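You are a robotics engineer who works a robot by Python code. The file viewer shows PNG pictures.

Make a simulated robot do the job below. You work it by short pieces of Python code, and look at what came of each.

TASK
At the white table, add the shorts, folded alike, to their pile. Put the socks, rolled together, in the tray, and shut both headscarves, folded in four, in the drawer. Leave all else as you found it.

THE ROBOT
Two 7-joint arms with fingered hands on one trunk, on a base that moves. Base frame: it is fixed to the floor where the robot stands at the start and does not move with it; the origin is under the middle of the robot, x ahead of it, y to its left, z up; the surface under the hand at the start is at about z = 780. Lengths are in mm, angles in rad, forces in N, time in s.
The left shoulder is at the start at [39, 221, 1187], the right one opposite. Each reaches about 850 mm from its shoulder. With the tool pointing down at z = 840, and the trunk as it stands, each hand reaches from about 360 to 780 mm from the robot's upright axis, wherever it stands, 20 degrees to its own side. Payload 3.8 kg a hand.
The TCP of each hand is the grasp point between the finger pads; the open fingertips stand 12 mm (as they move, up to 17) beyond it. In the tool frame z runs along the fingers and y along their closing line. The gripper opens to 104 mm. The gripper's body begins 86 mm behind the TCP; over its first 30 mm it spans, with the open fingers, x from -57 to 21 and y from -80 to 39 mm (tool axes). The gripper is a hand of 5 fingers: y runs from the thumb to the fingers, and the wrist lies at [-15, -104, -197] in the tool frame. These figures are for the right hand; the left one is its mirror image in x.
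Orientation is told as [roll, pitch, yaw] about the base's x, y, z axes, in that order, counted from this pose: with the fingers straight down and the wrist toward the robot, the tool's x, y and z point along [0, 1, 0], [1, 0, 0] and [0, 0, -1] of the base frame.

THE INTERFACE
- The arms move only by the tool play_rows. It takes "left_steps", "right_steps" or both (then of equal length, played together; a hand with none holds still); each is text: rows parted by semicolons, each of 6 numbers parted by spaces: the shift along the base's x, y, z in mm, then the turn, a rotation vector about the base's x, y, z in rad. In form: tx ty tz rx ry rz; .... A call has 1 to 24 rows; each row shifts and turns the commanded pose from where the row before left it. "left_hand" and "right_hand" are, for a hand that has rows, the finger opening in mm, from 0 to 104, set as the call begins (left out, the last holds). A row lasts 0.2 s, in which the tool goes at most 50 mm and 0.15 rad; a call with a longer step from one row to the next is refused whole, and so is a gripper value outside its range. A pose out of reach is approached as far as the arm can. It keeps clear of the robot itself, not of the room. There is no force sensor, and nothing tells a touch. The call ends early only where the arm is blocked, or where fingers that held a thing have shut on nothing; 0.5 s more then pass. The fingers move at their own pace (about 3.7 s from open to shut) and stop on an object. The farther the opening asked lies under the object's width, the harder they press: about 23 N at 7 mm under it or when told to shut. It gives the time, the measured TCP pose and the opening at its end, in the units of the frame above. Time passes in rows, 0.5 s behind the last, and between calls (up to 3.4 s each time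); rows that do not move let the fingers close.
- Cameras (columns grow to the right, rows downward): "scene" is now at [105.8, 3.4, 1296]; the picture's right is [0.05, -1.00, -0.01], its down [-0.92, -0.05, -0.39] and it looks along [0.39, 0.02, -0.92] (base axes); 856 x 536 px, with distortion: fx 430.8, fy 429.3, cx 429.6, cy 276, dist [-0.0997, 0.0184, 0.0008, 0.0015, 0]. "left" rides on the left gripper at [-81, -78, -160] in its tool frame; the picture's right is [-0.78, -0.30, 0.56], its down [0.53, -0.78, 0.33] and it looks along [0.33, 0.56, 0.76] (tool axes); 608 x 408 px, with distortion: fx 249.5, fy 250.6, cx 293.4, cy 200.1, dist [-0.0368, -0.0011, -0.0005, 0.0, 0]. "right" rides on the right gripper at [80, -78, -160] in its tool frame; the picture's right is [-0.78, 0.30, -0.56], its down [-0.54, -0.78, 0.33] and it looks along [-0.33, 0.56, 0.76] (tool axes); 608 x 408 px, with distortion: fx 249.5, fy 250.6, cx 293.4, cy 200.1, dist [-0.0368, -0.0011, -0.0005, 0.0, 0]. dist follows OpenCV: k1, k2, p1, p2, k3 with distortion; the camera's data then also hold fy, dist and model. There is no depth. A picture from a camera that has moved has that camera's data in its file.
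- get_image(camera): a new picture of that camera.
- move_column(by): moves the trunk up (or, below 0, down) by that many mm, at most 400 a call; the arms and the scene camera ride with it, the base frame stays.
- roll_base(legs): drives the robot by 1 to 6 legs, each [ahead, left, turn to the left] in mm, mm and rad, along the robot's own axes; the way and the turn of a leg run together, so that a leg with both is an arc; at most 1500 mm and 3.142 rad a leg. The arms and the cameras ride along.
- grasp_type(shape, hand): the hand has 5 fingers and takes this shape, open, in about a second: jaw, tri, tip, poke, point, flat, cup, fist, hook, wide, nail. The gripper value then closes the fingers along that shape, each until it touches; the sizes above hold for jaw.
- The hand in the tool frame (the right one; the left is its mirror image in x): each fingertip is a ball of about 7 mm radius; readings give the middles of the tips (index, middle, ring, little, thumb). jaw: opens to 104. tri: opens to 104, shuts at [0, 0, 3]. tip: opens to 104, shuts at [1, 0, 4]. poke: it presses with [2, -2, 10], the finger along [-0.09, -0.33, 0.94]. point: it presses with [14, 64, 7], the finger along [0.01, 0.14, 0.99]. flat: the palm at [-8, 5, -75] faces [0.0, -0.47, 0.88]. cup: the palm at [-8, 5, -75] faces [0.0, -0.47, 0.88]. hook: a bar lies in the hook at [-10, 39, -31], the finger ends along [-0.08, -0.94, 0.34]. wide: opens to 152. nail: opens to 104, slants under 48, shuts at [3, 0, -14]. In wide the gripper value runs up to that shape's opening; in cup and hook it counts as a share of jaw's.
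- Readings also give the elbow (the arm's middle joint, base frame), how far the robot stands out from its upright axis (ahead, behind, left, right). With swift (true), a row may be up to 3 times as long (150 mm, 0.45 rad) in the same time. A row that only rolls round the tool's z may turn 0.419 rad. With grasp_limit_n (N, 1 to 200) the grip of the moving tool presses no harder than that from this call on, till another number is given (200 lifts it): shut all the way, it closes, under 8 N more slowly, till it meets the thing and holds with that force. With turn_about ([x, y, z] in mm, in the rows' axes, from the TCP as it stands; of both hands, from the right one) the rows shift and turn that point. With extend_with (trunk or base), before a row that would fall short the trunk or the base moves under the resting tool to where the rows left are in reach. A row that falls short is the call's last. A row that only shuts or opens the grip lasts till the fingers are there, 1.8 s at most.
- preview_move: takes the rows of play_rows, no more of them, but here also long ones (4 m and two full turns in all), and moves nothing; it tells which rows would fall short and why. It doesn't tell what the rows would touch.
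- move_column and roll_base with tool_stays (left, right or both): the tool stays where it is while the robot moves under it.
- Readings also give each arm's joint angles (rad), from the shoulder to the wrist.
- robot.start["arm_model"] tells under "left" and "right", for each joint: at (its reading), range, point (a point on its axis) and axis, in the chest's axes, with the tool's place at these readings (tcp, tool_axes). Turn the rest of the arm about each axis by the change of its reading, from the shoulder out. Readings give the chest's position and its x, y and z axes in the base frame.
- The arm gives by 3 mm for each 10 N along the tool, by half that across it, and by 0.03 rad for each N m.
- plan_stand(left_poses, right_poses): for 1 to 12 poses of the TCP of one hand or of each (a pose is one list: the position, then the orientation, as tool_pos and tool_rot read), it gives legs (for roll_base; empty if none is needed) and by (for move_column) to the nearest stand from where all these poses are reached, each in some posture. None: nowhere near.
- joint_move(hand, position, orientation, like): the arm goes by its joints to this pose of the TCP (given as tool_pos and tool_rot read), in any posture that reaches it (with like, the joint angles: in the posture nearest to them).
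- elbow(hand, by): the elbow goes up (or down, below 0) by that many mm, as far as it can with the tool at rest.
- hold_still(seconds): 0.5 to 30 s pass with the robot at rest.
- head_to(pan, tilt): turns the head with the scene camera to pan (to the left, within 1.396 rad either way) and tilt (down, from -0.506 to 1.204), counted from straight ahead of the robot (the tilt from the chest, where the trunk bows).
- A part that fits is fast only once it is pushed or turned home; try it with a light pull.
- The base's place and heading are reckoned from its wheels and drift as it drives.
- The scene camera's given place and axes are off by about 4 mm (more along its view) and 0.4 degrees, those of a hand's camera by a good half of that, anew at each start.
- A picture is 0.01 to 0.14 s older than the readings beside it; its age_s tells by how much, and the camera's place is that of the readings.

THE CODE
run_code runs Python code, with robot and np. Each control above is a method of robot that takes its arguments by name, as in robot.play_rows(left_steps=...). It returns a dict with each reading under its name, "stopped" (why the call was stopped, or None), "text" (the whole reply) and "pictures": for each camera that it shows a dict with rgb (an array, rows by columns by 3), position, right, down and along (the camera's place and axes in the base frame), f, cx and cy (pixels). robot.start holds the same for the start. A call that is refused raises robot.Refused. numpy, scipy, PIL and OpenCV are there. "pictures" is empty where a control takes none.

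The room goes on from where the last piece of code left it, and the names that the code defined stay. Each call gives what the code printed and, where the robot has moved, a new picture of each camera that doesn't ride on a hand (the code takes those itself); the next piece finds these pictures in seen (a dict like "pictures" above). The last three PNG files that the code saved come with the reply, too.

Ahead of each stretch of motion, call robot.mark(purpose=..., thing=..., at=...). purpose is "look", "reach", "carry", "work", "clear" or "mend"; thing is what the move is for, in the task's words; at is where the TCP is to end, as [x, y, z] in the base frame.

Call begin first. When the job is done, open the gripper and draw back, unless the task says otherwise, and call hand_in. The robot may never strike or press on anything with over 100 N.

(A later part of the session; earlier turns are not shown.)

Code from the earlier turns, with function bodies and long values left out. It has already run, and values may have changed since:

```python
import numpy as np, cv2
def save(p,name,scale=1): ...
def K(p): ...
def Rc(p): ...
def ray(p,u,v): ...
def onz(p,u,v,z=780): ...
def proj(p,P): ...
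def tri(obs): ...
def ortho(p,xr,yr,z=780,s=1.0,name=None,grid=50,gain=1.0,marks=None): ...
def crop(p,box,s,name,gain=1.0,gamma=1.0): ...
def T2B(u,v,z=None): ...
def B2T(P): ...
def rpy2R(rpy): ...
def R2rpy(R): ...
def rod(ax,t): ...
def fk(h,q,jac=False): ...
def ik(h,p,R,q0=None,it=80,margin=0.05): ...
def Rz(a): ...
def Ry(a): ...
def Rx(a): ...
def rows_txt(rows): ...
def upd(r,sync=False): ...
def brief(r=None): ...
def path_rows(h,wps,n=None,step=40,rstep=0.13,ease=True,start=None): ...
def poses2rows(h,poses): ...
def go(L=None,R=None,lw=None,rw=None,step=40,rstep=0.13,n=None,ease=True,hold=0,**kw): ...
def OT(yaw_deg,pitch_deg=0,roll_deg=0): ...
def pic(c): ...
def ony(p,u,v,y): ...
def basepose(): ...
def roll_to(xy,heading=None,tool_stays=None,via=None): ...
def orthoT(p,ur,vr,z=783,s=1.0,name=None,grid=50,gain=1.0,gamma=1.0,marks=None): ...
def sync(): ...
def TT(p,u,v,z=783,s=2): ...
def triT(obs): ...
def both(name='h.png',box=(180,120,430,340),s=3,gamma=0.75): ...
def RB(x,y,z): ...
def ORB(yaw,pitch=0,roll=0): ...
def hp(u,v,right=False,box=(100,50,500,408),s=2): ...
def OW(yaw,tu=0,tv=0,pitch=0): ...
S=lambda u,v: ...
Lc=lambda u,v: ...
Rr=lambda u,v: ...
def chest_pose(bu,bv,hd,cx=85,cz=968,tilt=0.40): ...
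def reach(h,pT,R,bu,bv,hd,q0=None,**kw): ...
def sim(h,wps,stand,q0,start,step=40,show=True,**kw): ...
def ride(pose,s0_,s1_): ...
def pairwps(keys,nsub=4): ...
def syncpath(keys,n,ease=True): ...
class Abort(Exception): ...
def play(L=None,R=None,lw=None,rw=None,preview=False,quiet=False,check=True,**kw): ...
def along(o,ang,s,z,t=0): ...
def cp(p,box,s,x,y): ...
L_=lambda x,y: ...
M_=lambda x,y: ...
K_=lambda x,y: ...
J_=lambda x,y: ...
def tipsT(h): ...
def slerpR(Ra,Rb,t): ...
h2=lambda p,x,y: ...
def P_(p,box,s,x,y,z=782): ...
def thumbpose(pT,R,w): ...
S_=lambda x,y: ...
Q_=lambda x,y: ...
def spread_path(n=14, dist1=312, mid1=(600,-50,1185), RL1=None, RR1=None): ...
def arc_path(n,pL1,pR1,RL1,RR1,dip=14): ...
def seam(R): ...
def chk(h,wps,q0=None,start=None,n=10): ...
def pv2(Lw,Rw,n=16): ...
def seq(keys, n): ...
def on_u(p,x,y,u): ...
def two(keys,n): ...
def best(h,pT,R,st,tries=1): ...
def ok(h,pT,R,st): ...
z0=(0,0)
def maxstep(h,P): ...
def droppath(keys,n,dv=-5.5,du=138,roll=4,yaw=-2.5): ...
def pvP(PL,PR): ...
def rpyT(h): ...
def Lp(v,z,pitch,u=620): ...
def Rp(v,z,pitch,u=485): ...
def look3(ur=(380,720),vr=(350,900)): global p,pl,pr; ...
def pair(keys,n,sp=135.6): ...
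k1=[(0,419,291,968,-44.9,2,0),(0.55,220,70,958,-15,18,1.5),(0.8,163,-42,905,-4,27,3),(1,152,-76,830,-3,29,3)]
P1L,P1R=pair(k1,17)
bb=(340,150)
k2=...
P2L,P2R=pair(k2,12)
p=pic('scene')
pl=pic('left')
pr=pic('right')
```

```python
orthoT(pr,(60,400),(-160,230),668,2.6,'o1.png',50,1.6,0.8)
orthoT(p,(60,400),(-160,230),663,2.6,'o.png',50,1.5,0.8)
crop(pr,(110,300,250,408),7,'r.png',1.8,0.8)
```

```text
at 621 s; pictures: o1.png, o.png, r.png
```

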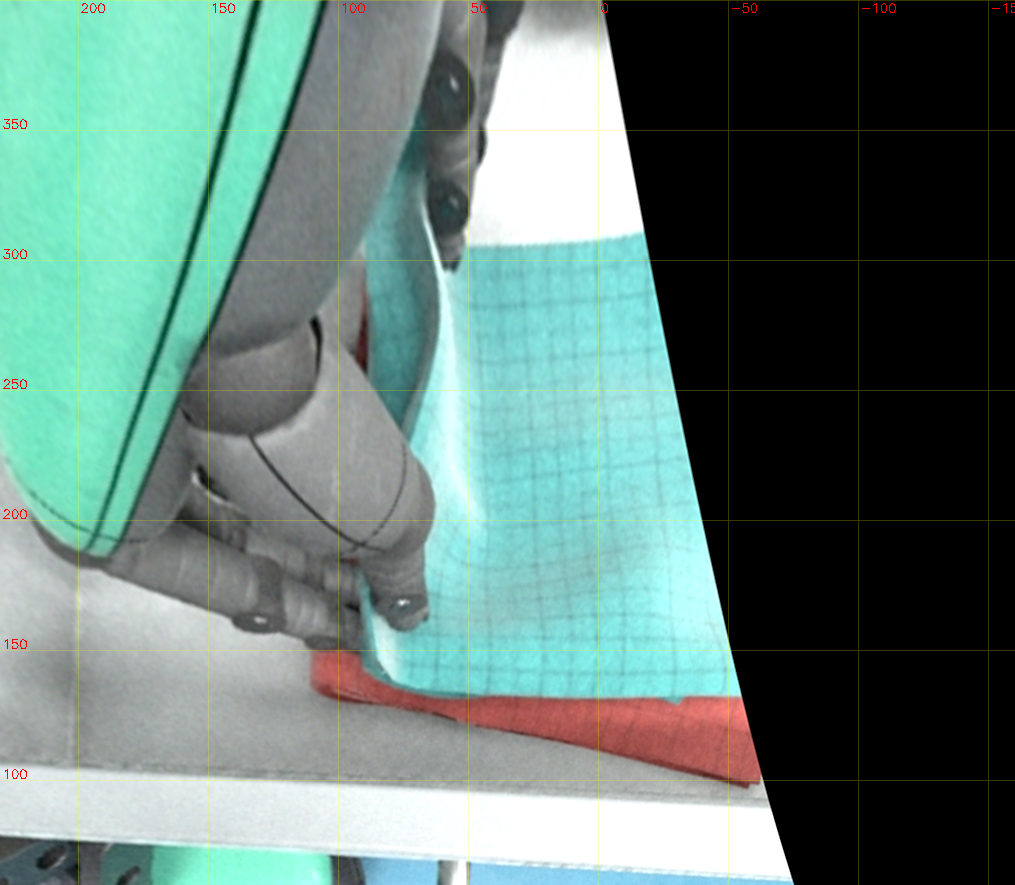

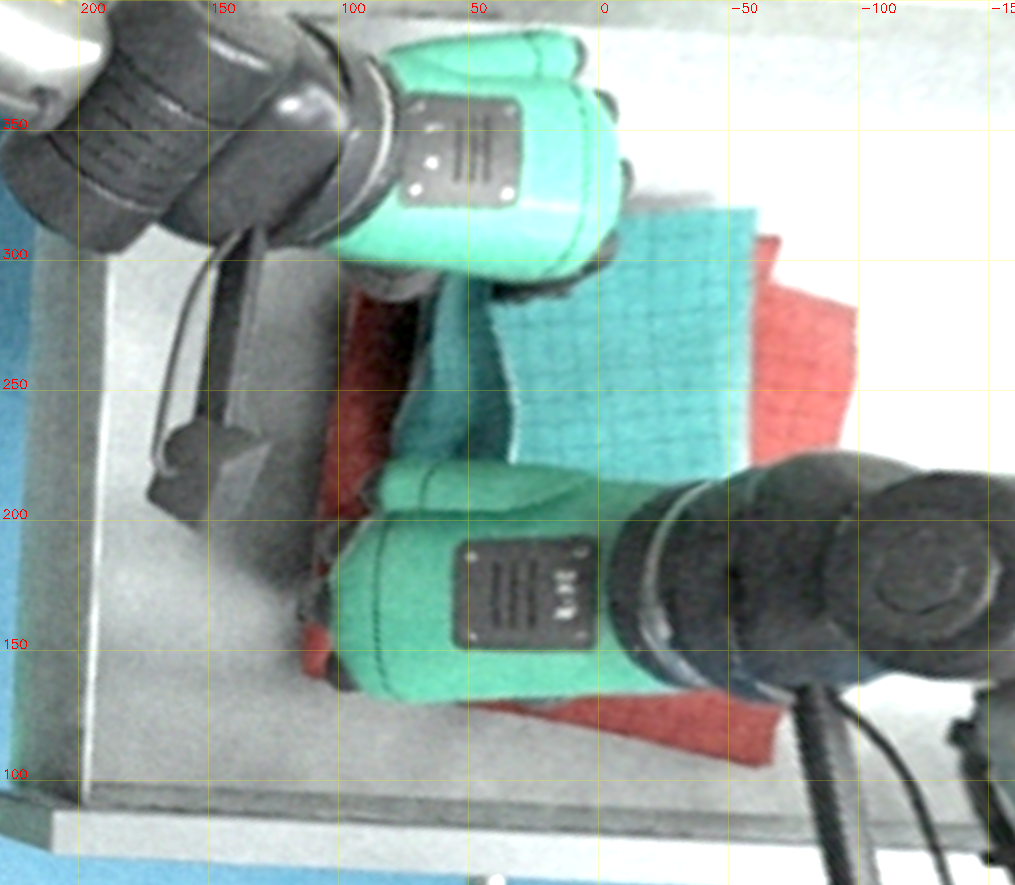

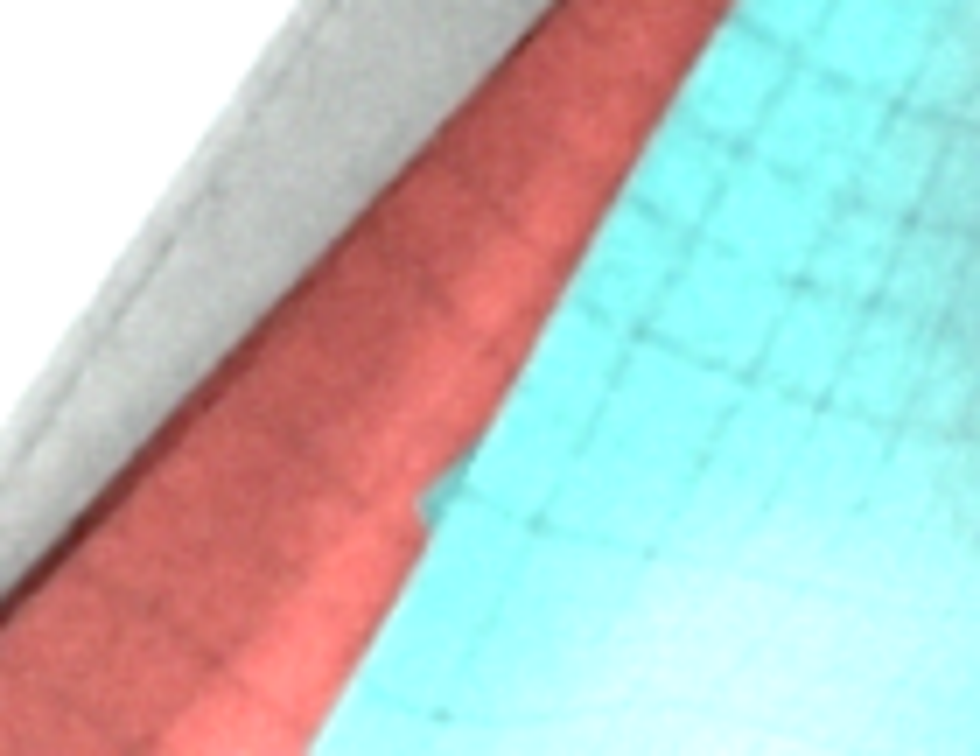

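```python
k2b=[(0,157,84,689,-3,19,3),(1,158,106,692,-3,11,3)]
a,b=pair(k2b,4); play(a,b)
p=pic('scene'); pl=pic('left'); pr=pic('right')
orthoT(pr,(60,400),(-160,230),668,2.6,'o1.png',50,1.6,0.8)
orthoT(p,(60,400),(-160,230),663,2.6,'o.png',50,1.5,0.8)
crop(pl,(200,60,608,340),2.6,'l.png',1.6,0.8)
```

```text
left pos [267.6 155.9 685.8] T [293.2  99.6 685.8] rot [0.052, -0.192, -1.391] w 1.8 err [-0.3  0.7  0.3] elbow [303.0, 596.0, 981.0]
right pos [133.7 135.6 692. ] T [158.  106.3 692. ] rot [-0.054, 0.188, 1.754] w 0.0 err [-0.1  0.3  0. ] elbow [-145.1, 21.0, 1043.1]
t 622.3 base [-31.2, 485.9, -0.477] chest [-30.8, 486.8, 1189.7] stopped None
at 623 s; pictures: scene, o1.png, o.png, l.png
```

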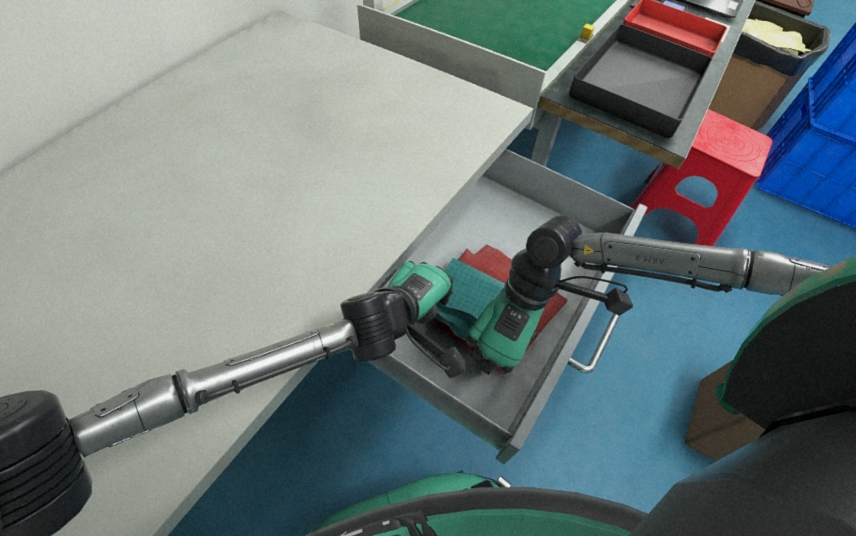

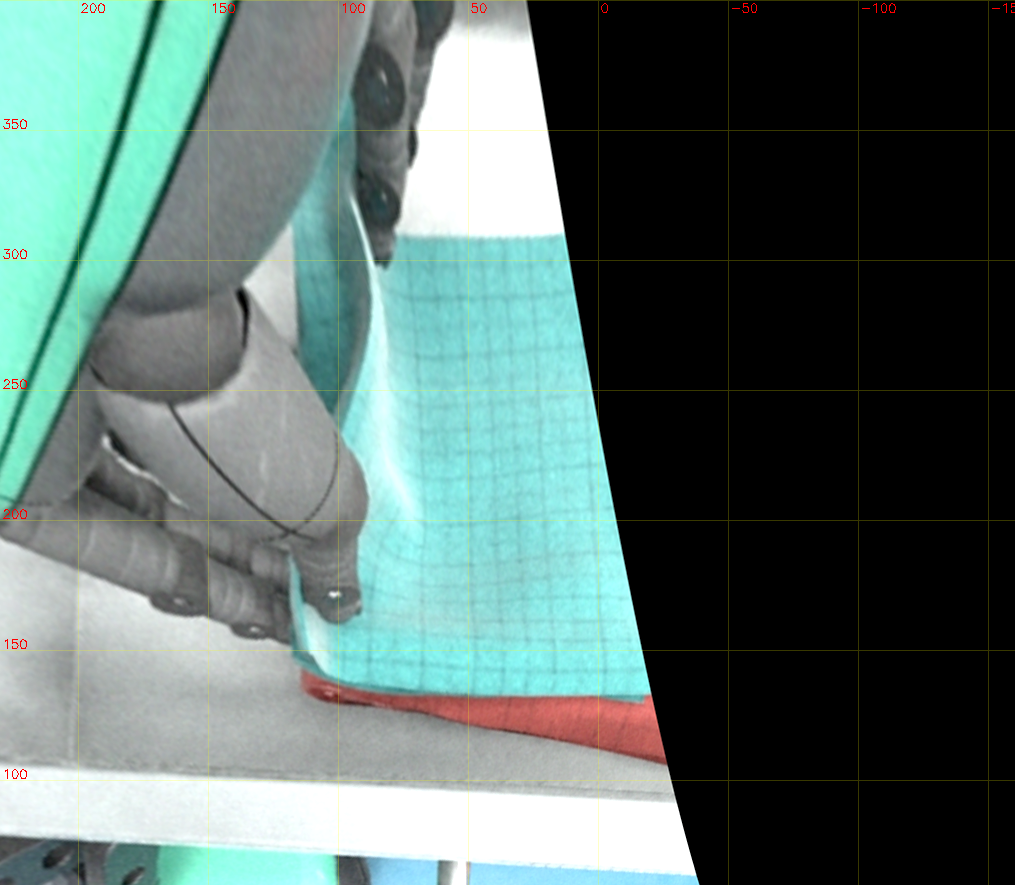

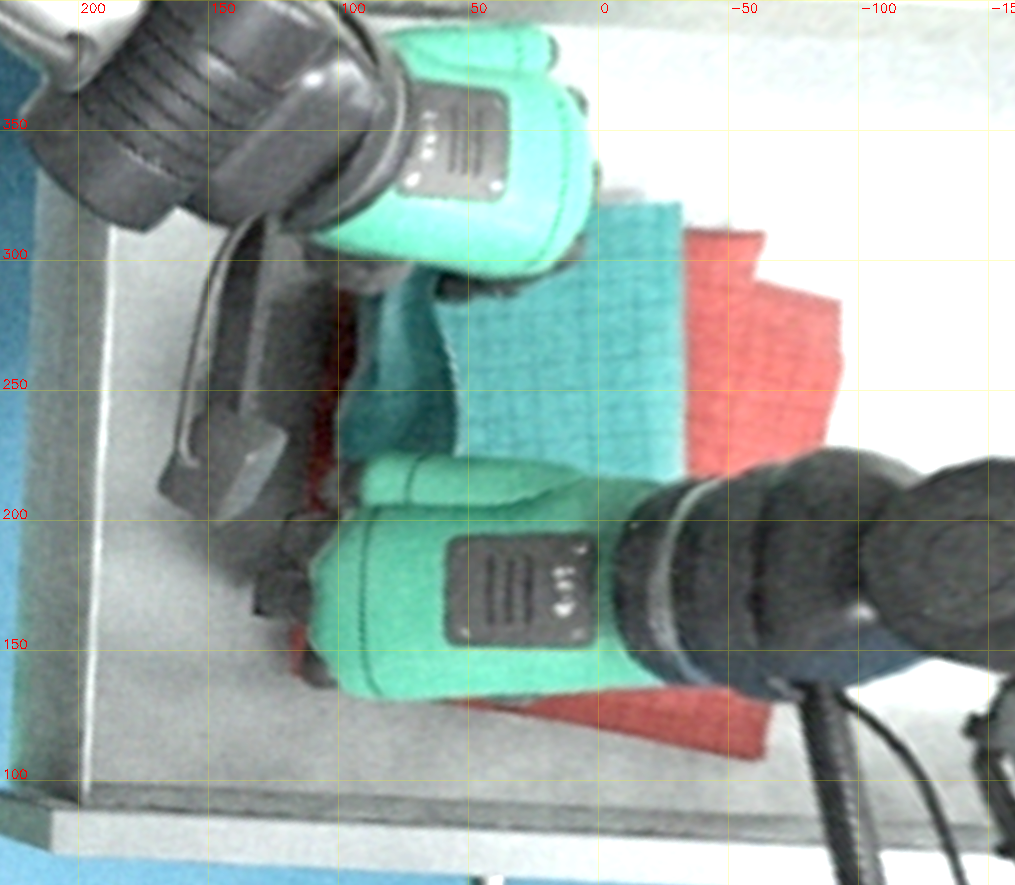

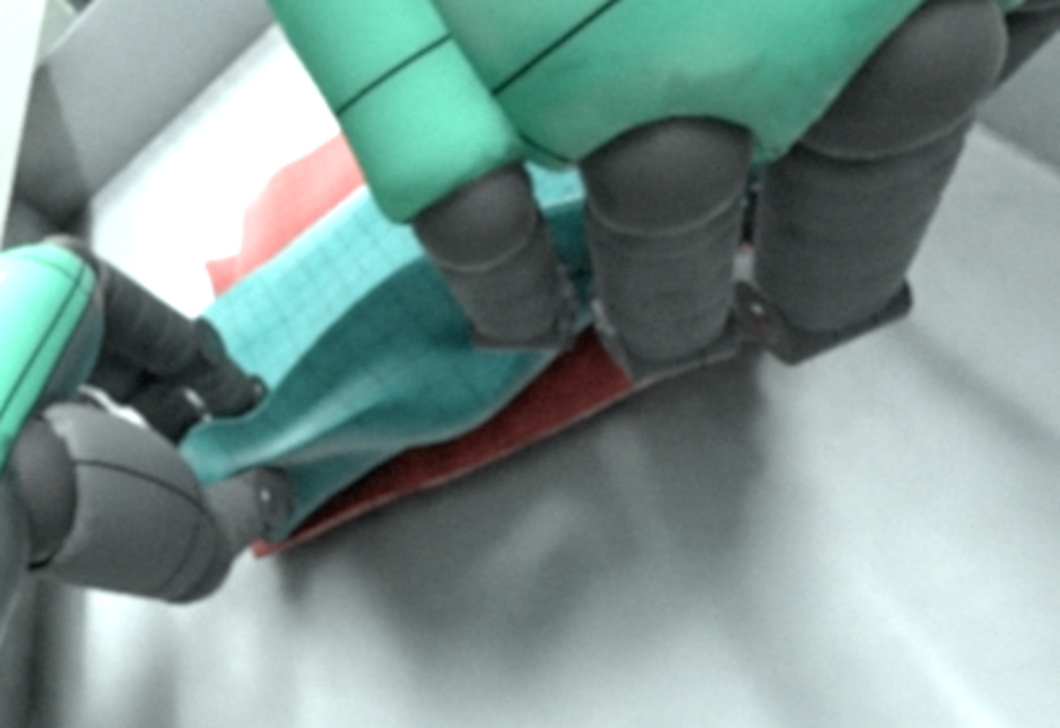

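```python
robot.mark(purpose='mend',thing='teal headscarf',at=[float(x) for x in T2B(152,-72,840)])
k5=[(0,158,106,692,-3,11,3),(0.35,156,62,762,-3,18,3),(0.65,154,0,825,-3,25,3),(1,152,-72,842,-3,30,3)]
a,b=pair(k5,12); play(a,b)
p=pic('scene'); pl=pic('left'); pr=pic('right'); crop(p,(340,150,680,430),3.2,'s.png',1.4,0.8); crop(pr,(130,60,450,360),3.2,'r.png',1.5,0.8); crop(pl,(250,100,608,408),3,'l.png',1.6,0.8)
```

```text
left pos [297.4 -19.6 836. ] T [287.6 -78.3 836. ] rot [0.052, -0.523, -1.391] w 2.1 err [0.  0.8 0.5] elbow [273.8, 490.1, 1024.2]
right pos [163.1 -40.4 842.1] T [151.8 -72.  842.1] rot [-0.054, 0.524, 1.756] w 0.0 err [-0.2 -0.   0.1] elbow [-159.0, -5.9, 1117.1]
t 625.5 base [-31.2, 485.9, -0.477] chest [-31.1, 487.3, 1190.0] stopped None
at 626 s; pictures: scene, s.png, r.png, l.png
```

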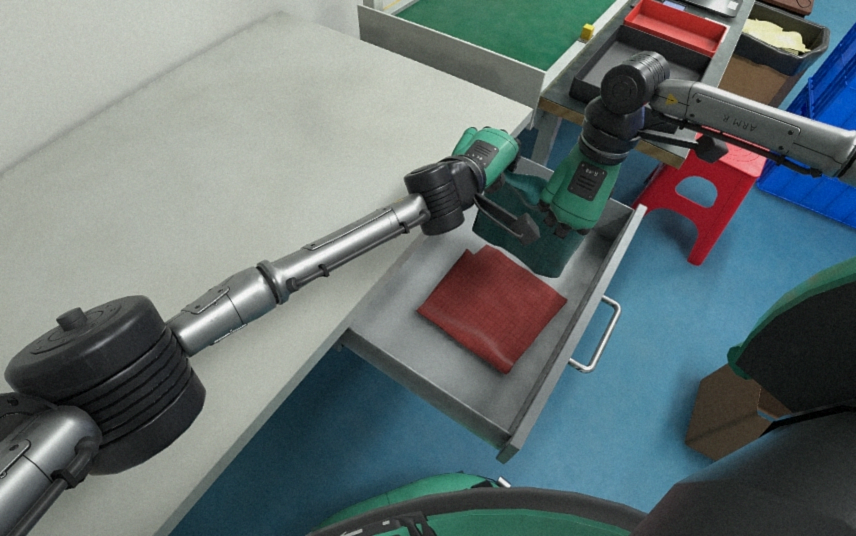

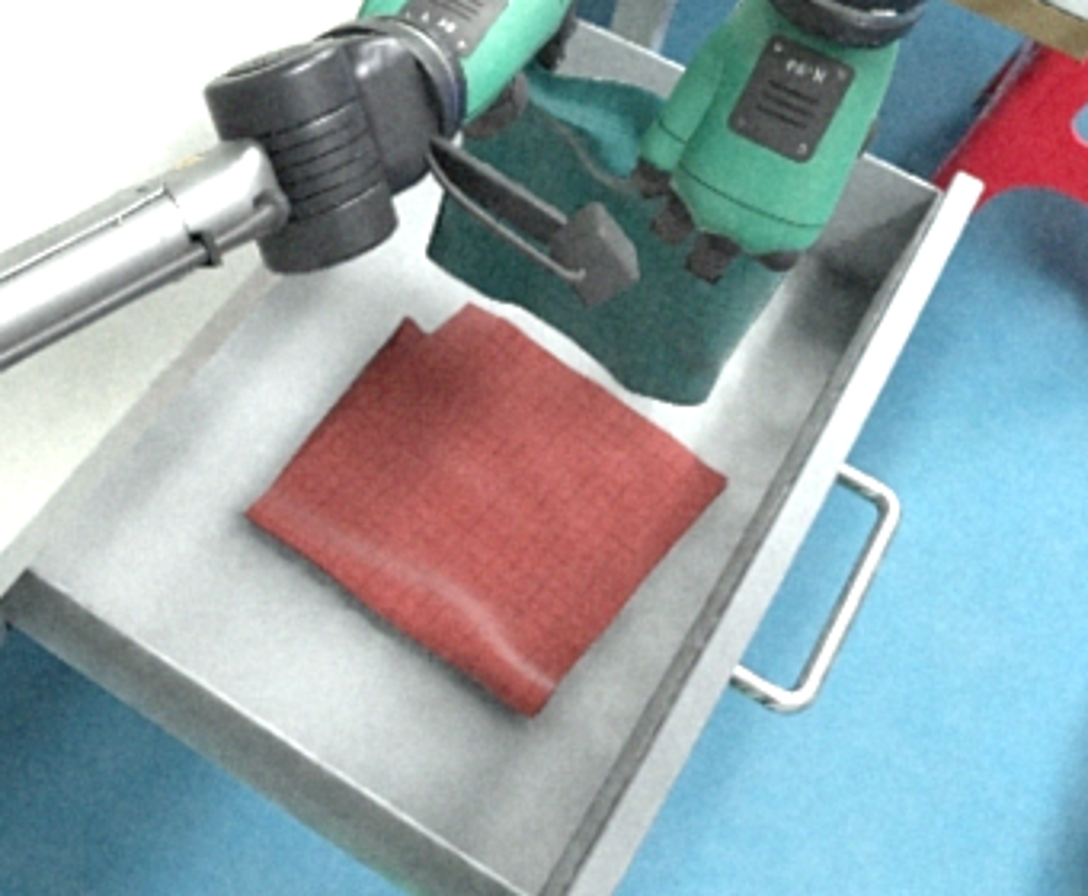

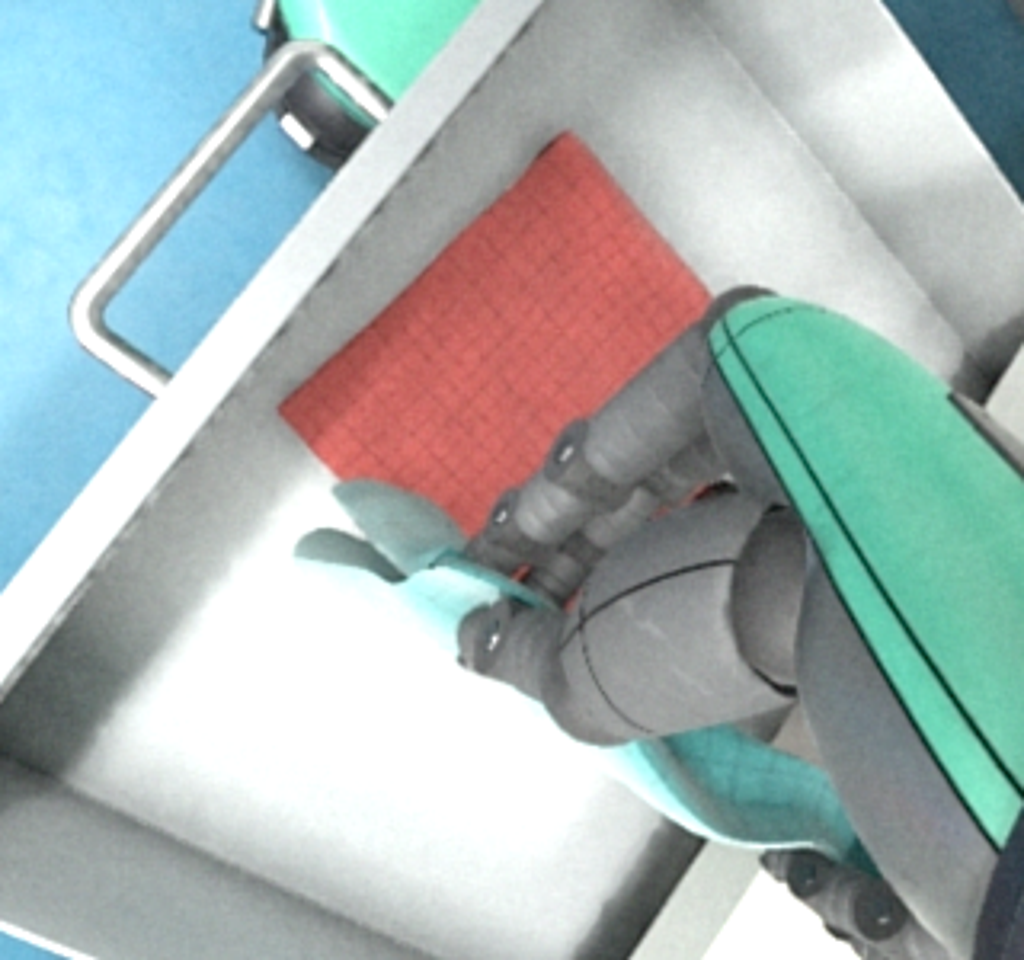

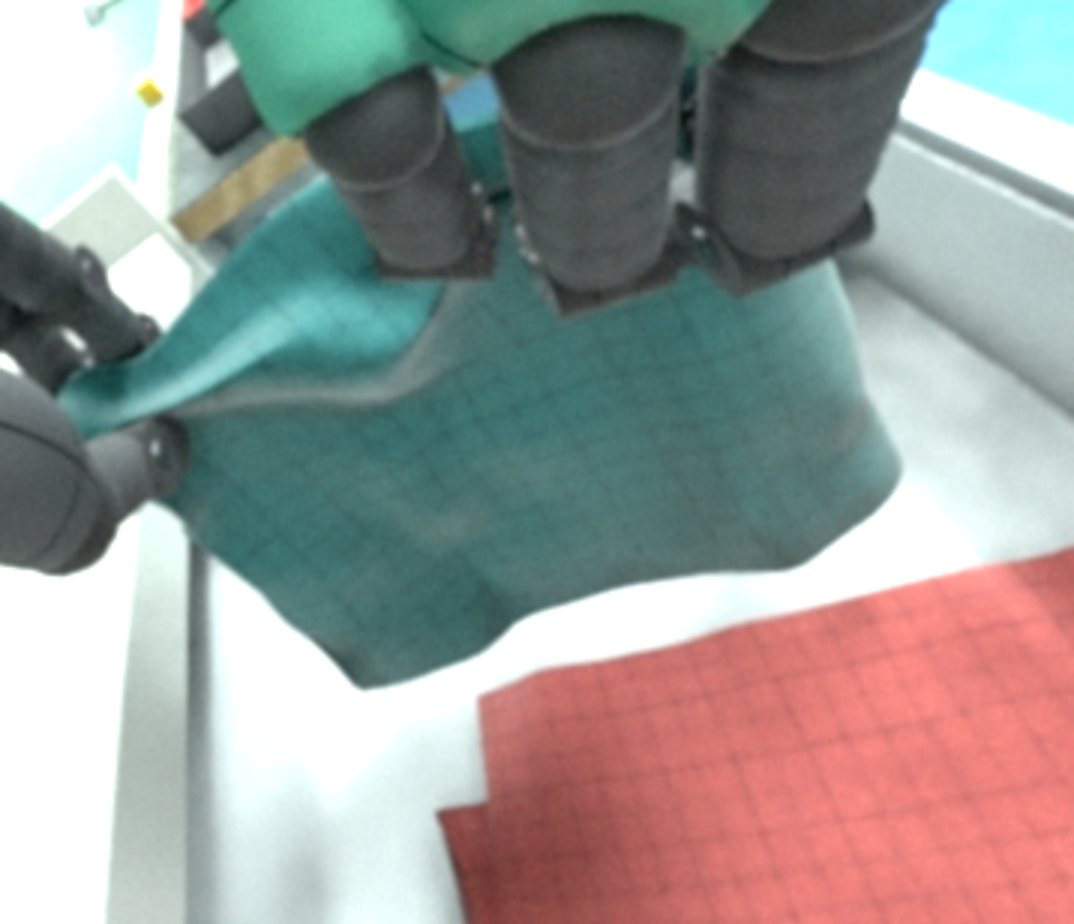

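```python
robot.mark(purpose='carry',thing='teal headscarf',at=[float(x) for x in T2B(157,95,690)])
k6=[(0,152,-72,842,-3,30,3),(0.18,153,-45,822,-3,29,3),(0.4,154,2,803,-3,27,3),(0.6,155,42,770,-3,23,3),(0.8,156,72,728,-3,19,3),(1,157,95,690,-3,15,3)]
a,b=pair(k6,13); play(a,b)
p=pic('scene'); pl=pic('left'); pr=pic('right')
orthoT(pr,(60,400),(-160,230),668,2.6,'o1.png',50,1.6,0.8)
orthoT(p,(60,400),(-160,230),663,2.6,'o.png',50,1.5,0.8)
crop(pl,(200,60,608,340),2.6,'l.png',1.6,0.8)
```

```text
left pos [269.  144.4 683.6] T [292.3  88.1 683.6] rot [0.056, -0.262, -1.389] w 1.8 err [-0.1  0.2  0.1] elbow [291.0, 597.9, 968.2]
right pos [134.5 124.5 690.3] T [156.6  95.3 690.3] rot [-0.058, 0.262, 1.754] w 0.0 err [-0.5  0.2  0.3] elbow [-145.9, 18.1, 1046.0]
t 629.5 base [-31.2, 485.8, -0.477] chest [-30.6, 486.8, 1188.8] stopped None
at 630 s; pictures: scene, o1.png, o.png, l.png
```

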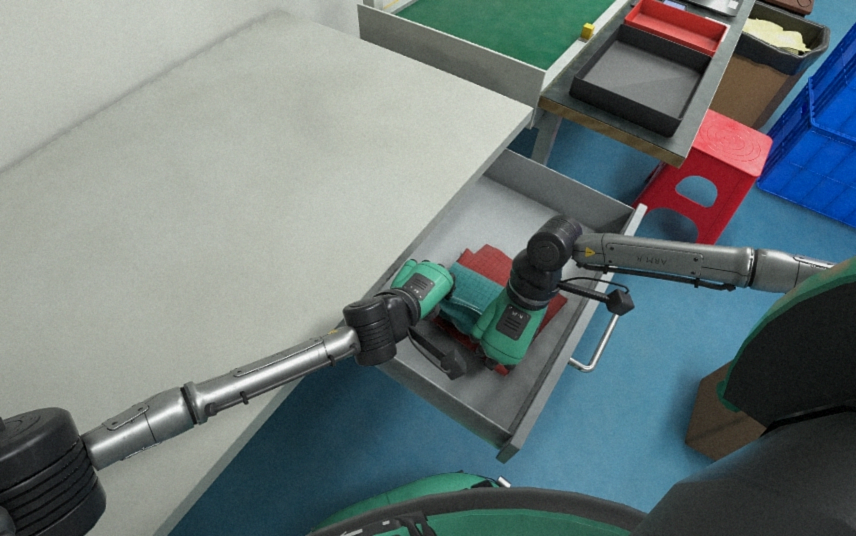

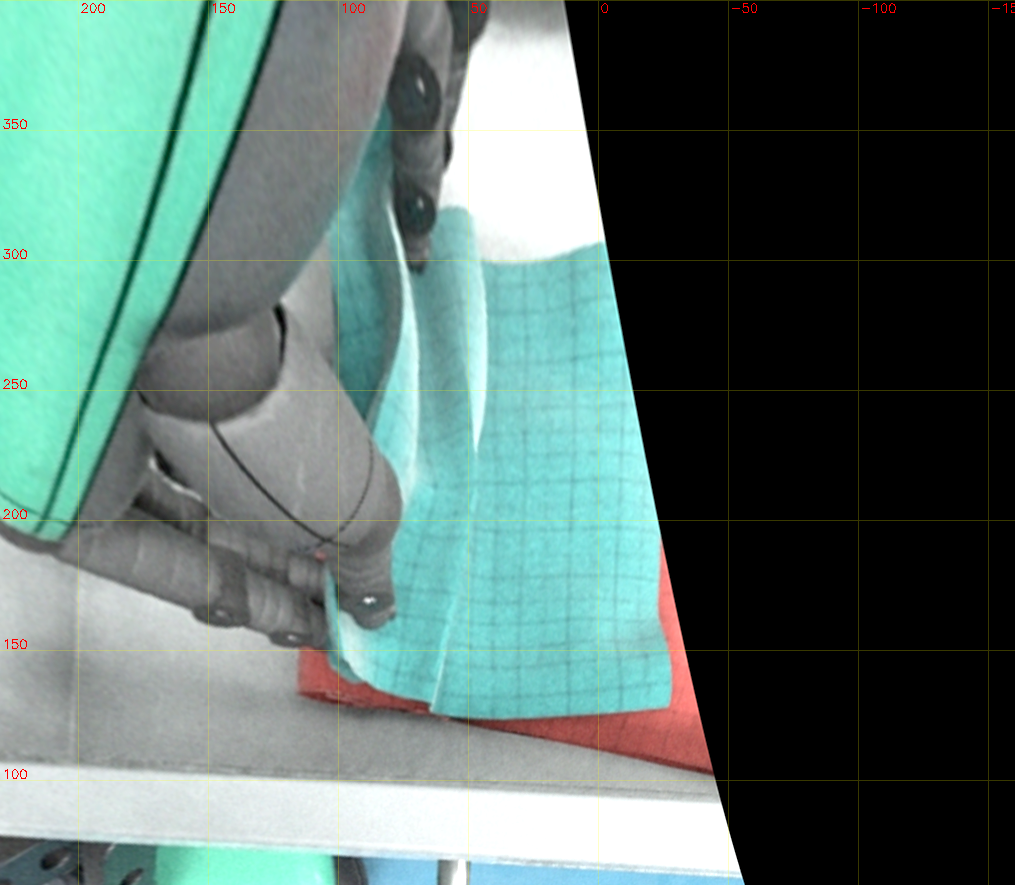

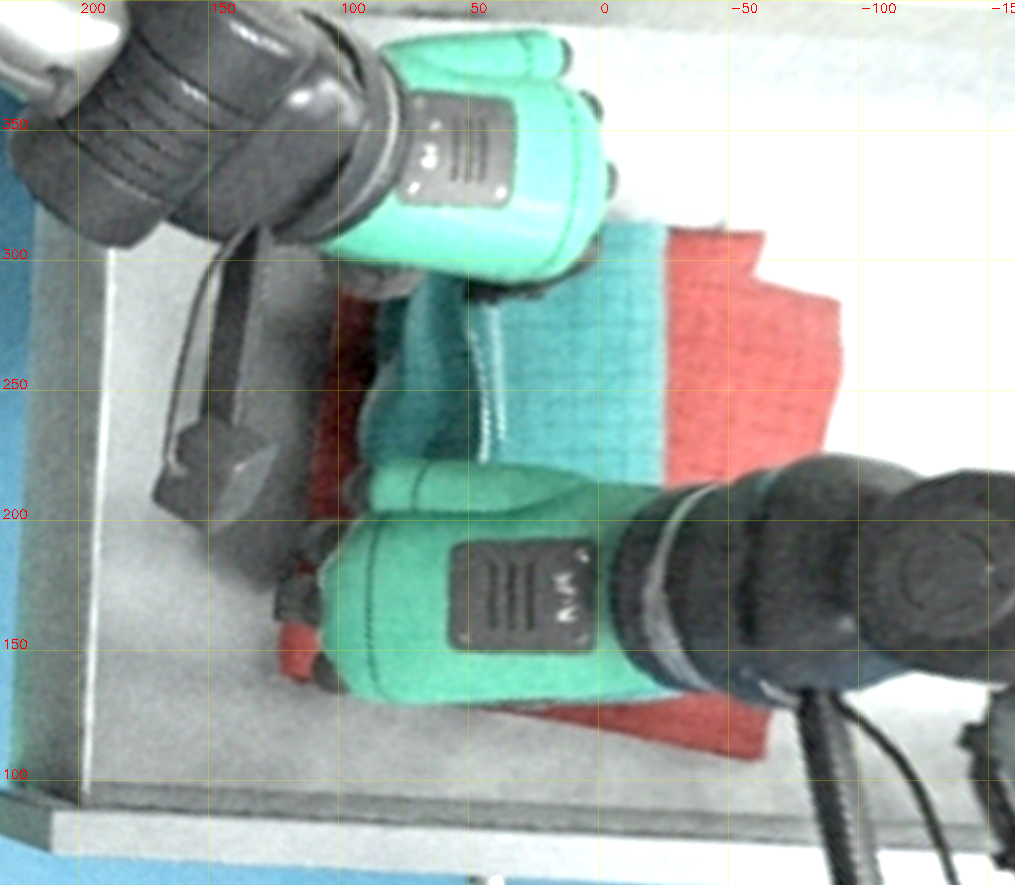

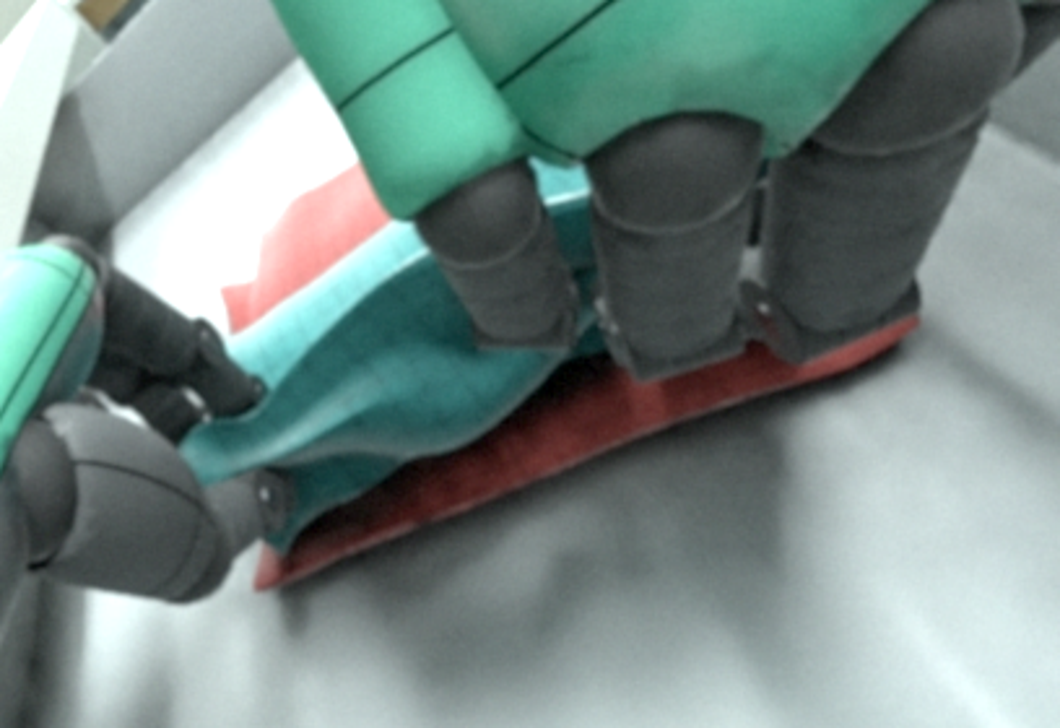

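```python
a,b=pair([(0,157,95,690,-3,15,3),(1,158,117,690,-3,8,3)],4); play(a,b,quiet=True)
p=pic('scene'); pr=pic('right')
orthoT(pr,(60,400),(-160,230),668,2.6,'o1.png',50,1.6,0.8)
orthoT(p,(60,400),(-160,230),663,2.6,'o.png',50,1.5,0.8); brief()
```

```text
left pos [265.7 166.4 683.6] T [293.5 110.3 683.6] rot [0.049, -0.138, -1.387] w 1.4 err [-0.   0.4  0.1] elbow [308.0, 597.0, 984.0]
right pos [131.4 146.4 690.2] T [157.9 117.4 690.2] rot [-0.056, 0.141, 1.754] w 0.0 err [-0.2  0.3  0.2] elbow [-144.9, 20.9, 1041.2]
t 630.9 base [-31.2, 485.8, -0.477] chest [-30.6, 486.7, 1188.8] stopped None
at 631 s; pictures: scene, o1.png, o.png
```

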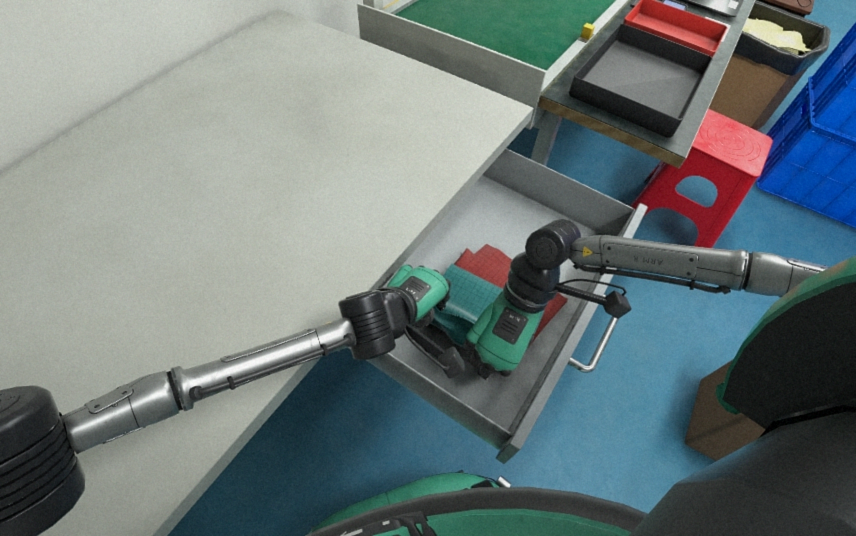

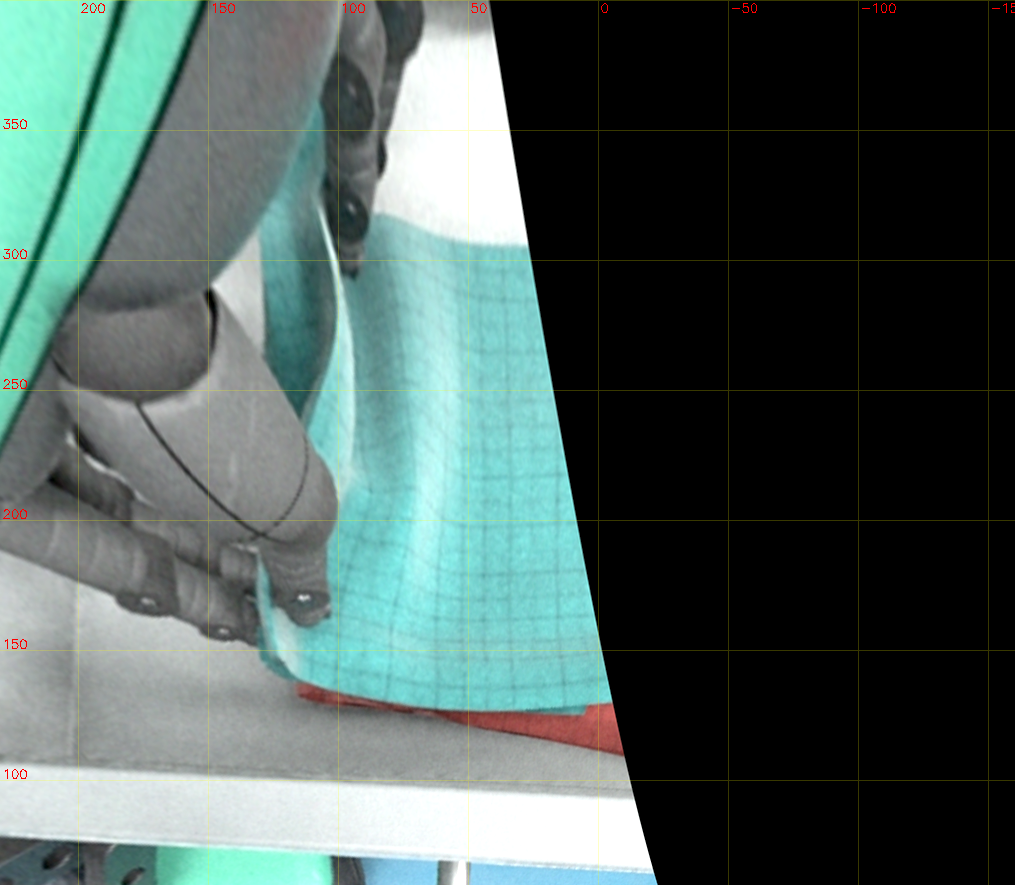

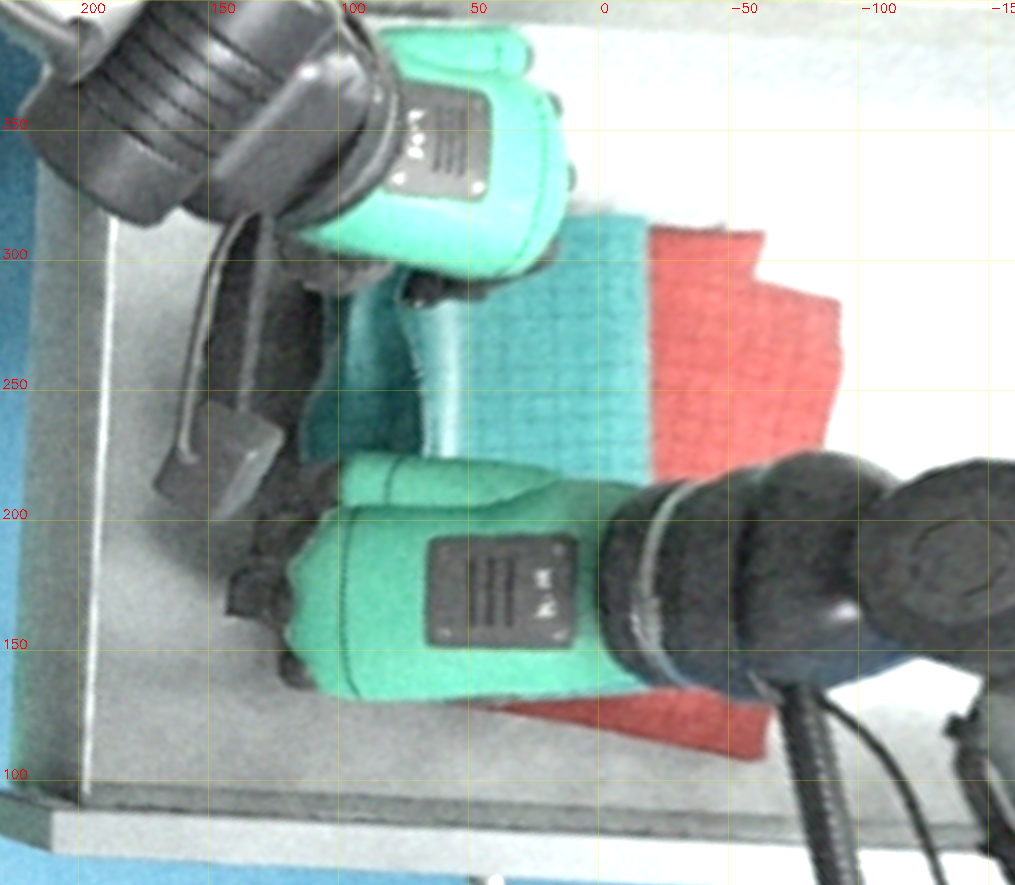

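```python
brief()
ps=pic('scene'); pl=pic('left'); pr=pic('right')
save(ps,'s.png',1.5); save(pl,'l.png',1.5); save(pr,'r.png',1.5)
```

```text
left pos [265.7 166.4 683.6] T [293.5 110.3 683.6] rot [0.049, -0.138, -1.387] w 1.4 err [-0.   0.4  0.1] elbow [308.0, 597.0, 984.0]
right pos [131.4 146.4 690.2] T [157.9 117.4 690.2] rot [-0.056, 0.141, 1.754] w 0.0 err [-0.2  0.3  0.2] elbow [-144.9, 20.9, 1041.2]
t 630.9 base [-31.2, 485.8, -0.477] chest [-30.6, 486.7, 1188.8] stopped None
at 631 s; pictures: s.png, l.png, r.png
```

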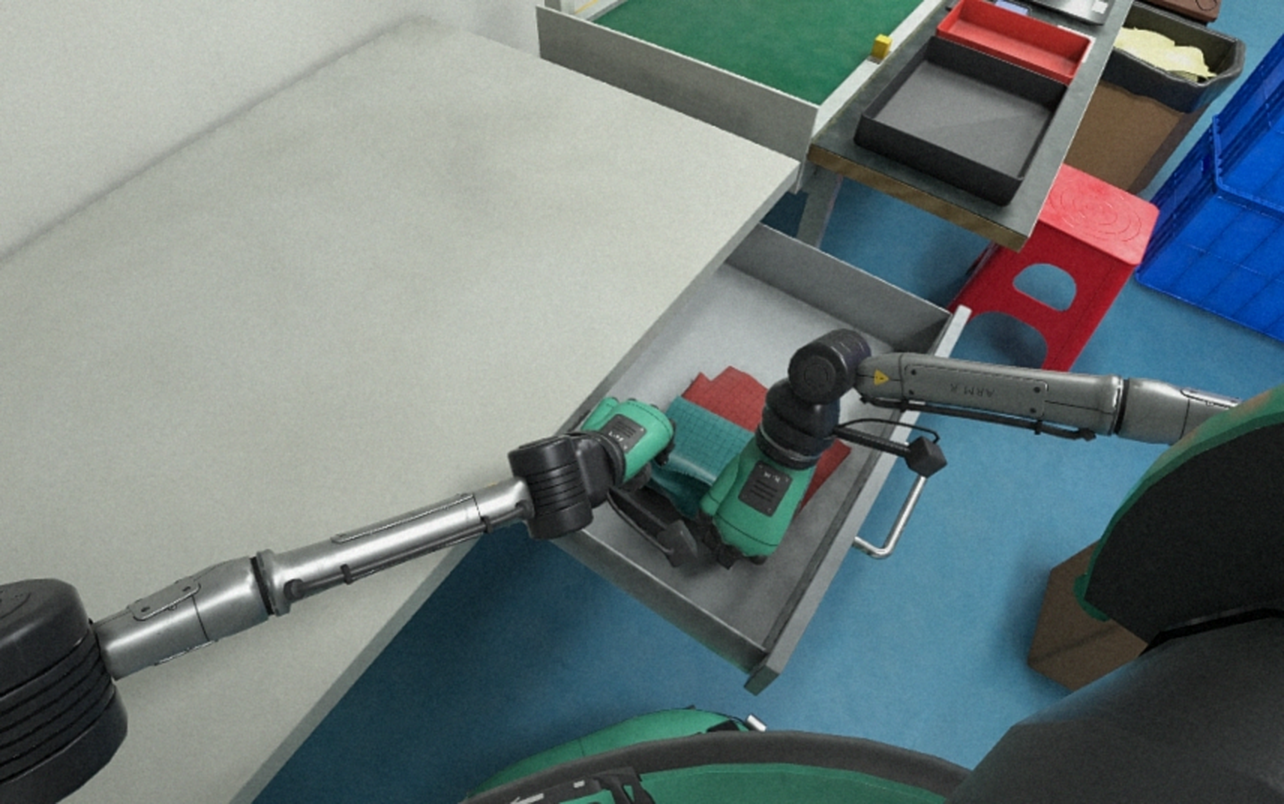

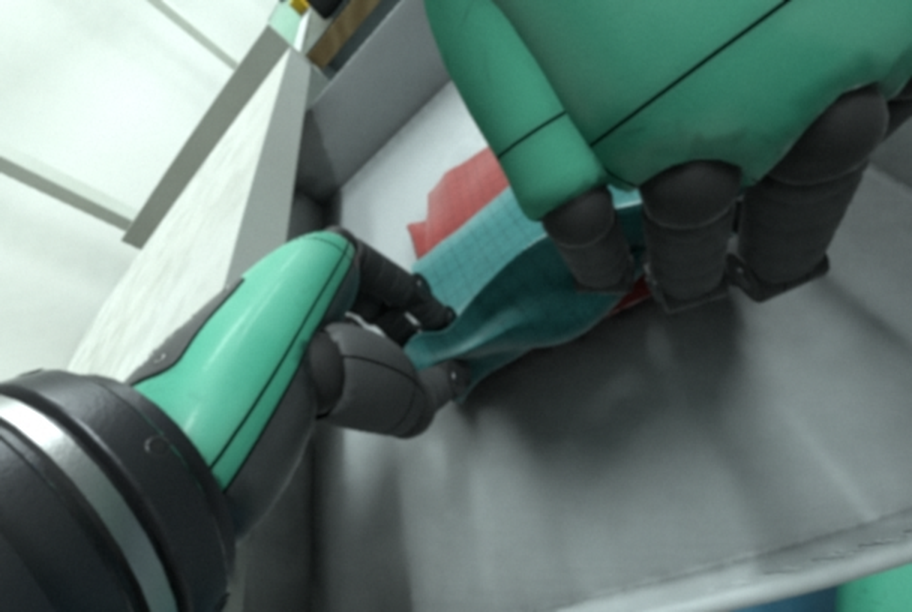

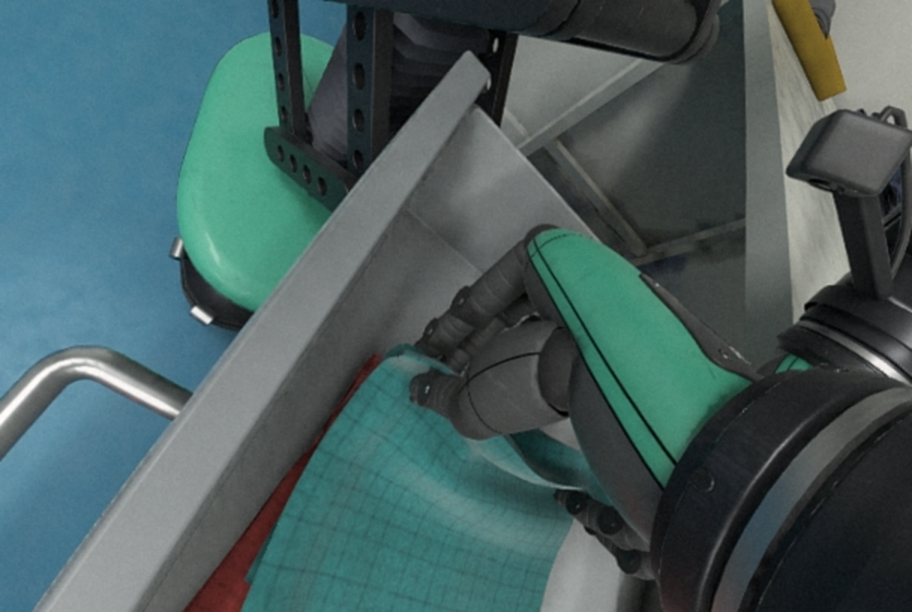

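```python
robot.mark(purpose='clear',thing='teal headscarf',at=[float(x) for x in T2B(158,122,692)])
PL,PR=pair([(0,158,117,690,-3,8,3),(1,158,121,691,-3,4,3)],6)
print(maxstep('left',PL),maxstep('right',PR))
play(PL,PR,lw=42,rw=42)
pl=pic('left'); pr=pic('right')
crop(pl,(170,60,520,330),2.6,'l.png',1.3,0.8); crop(pr,(120,130,470,408),2.6,'r.png',1.3,0.8)
print(tipsT('left'),tipsT('right'))
```

```text
(np.float64(0.8), np.float64(0.013)) (np.float64(0.8), np.float64(0.013))
left pos [264.7 170.  685. ] T [293.2 114.  685. ] rot [0.053, -0.07, -1.388] w 41.6 err [-0.2  0.1  0.5] elbow [311.8, 588.1, 992.0]
right pos [131.1 150.6 690.9] T [158.4 121.6 690.9] rot [-0.054, 0.069, 1.756] w 42.7 err [ 0.3  0.6 -0.1] elbow [-143.0, 22.2, 1038.0]
t 632.6 base [-31.2, 485.8, -0.477] chest [-30.6, 486.7, 1188.8] stopped None
[[286.8  85.3 681.9]
 [304.4  84.5 683.8]
 [319.9  84.8 687.5]
 [335.9  83.  701.2]
 [294.7 143.  680.1]] [[152.8 149.3 684.8]
 [170.  149.1 685.8]
 [185.7 149.6 690.3]
 [201.1 152.5 703.6]
 [157.7  92.4 689.7]]
at 633 s; pictures: scene, l.png, r.png
```

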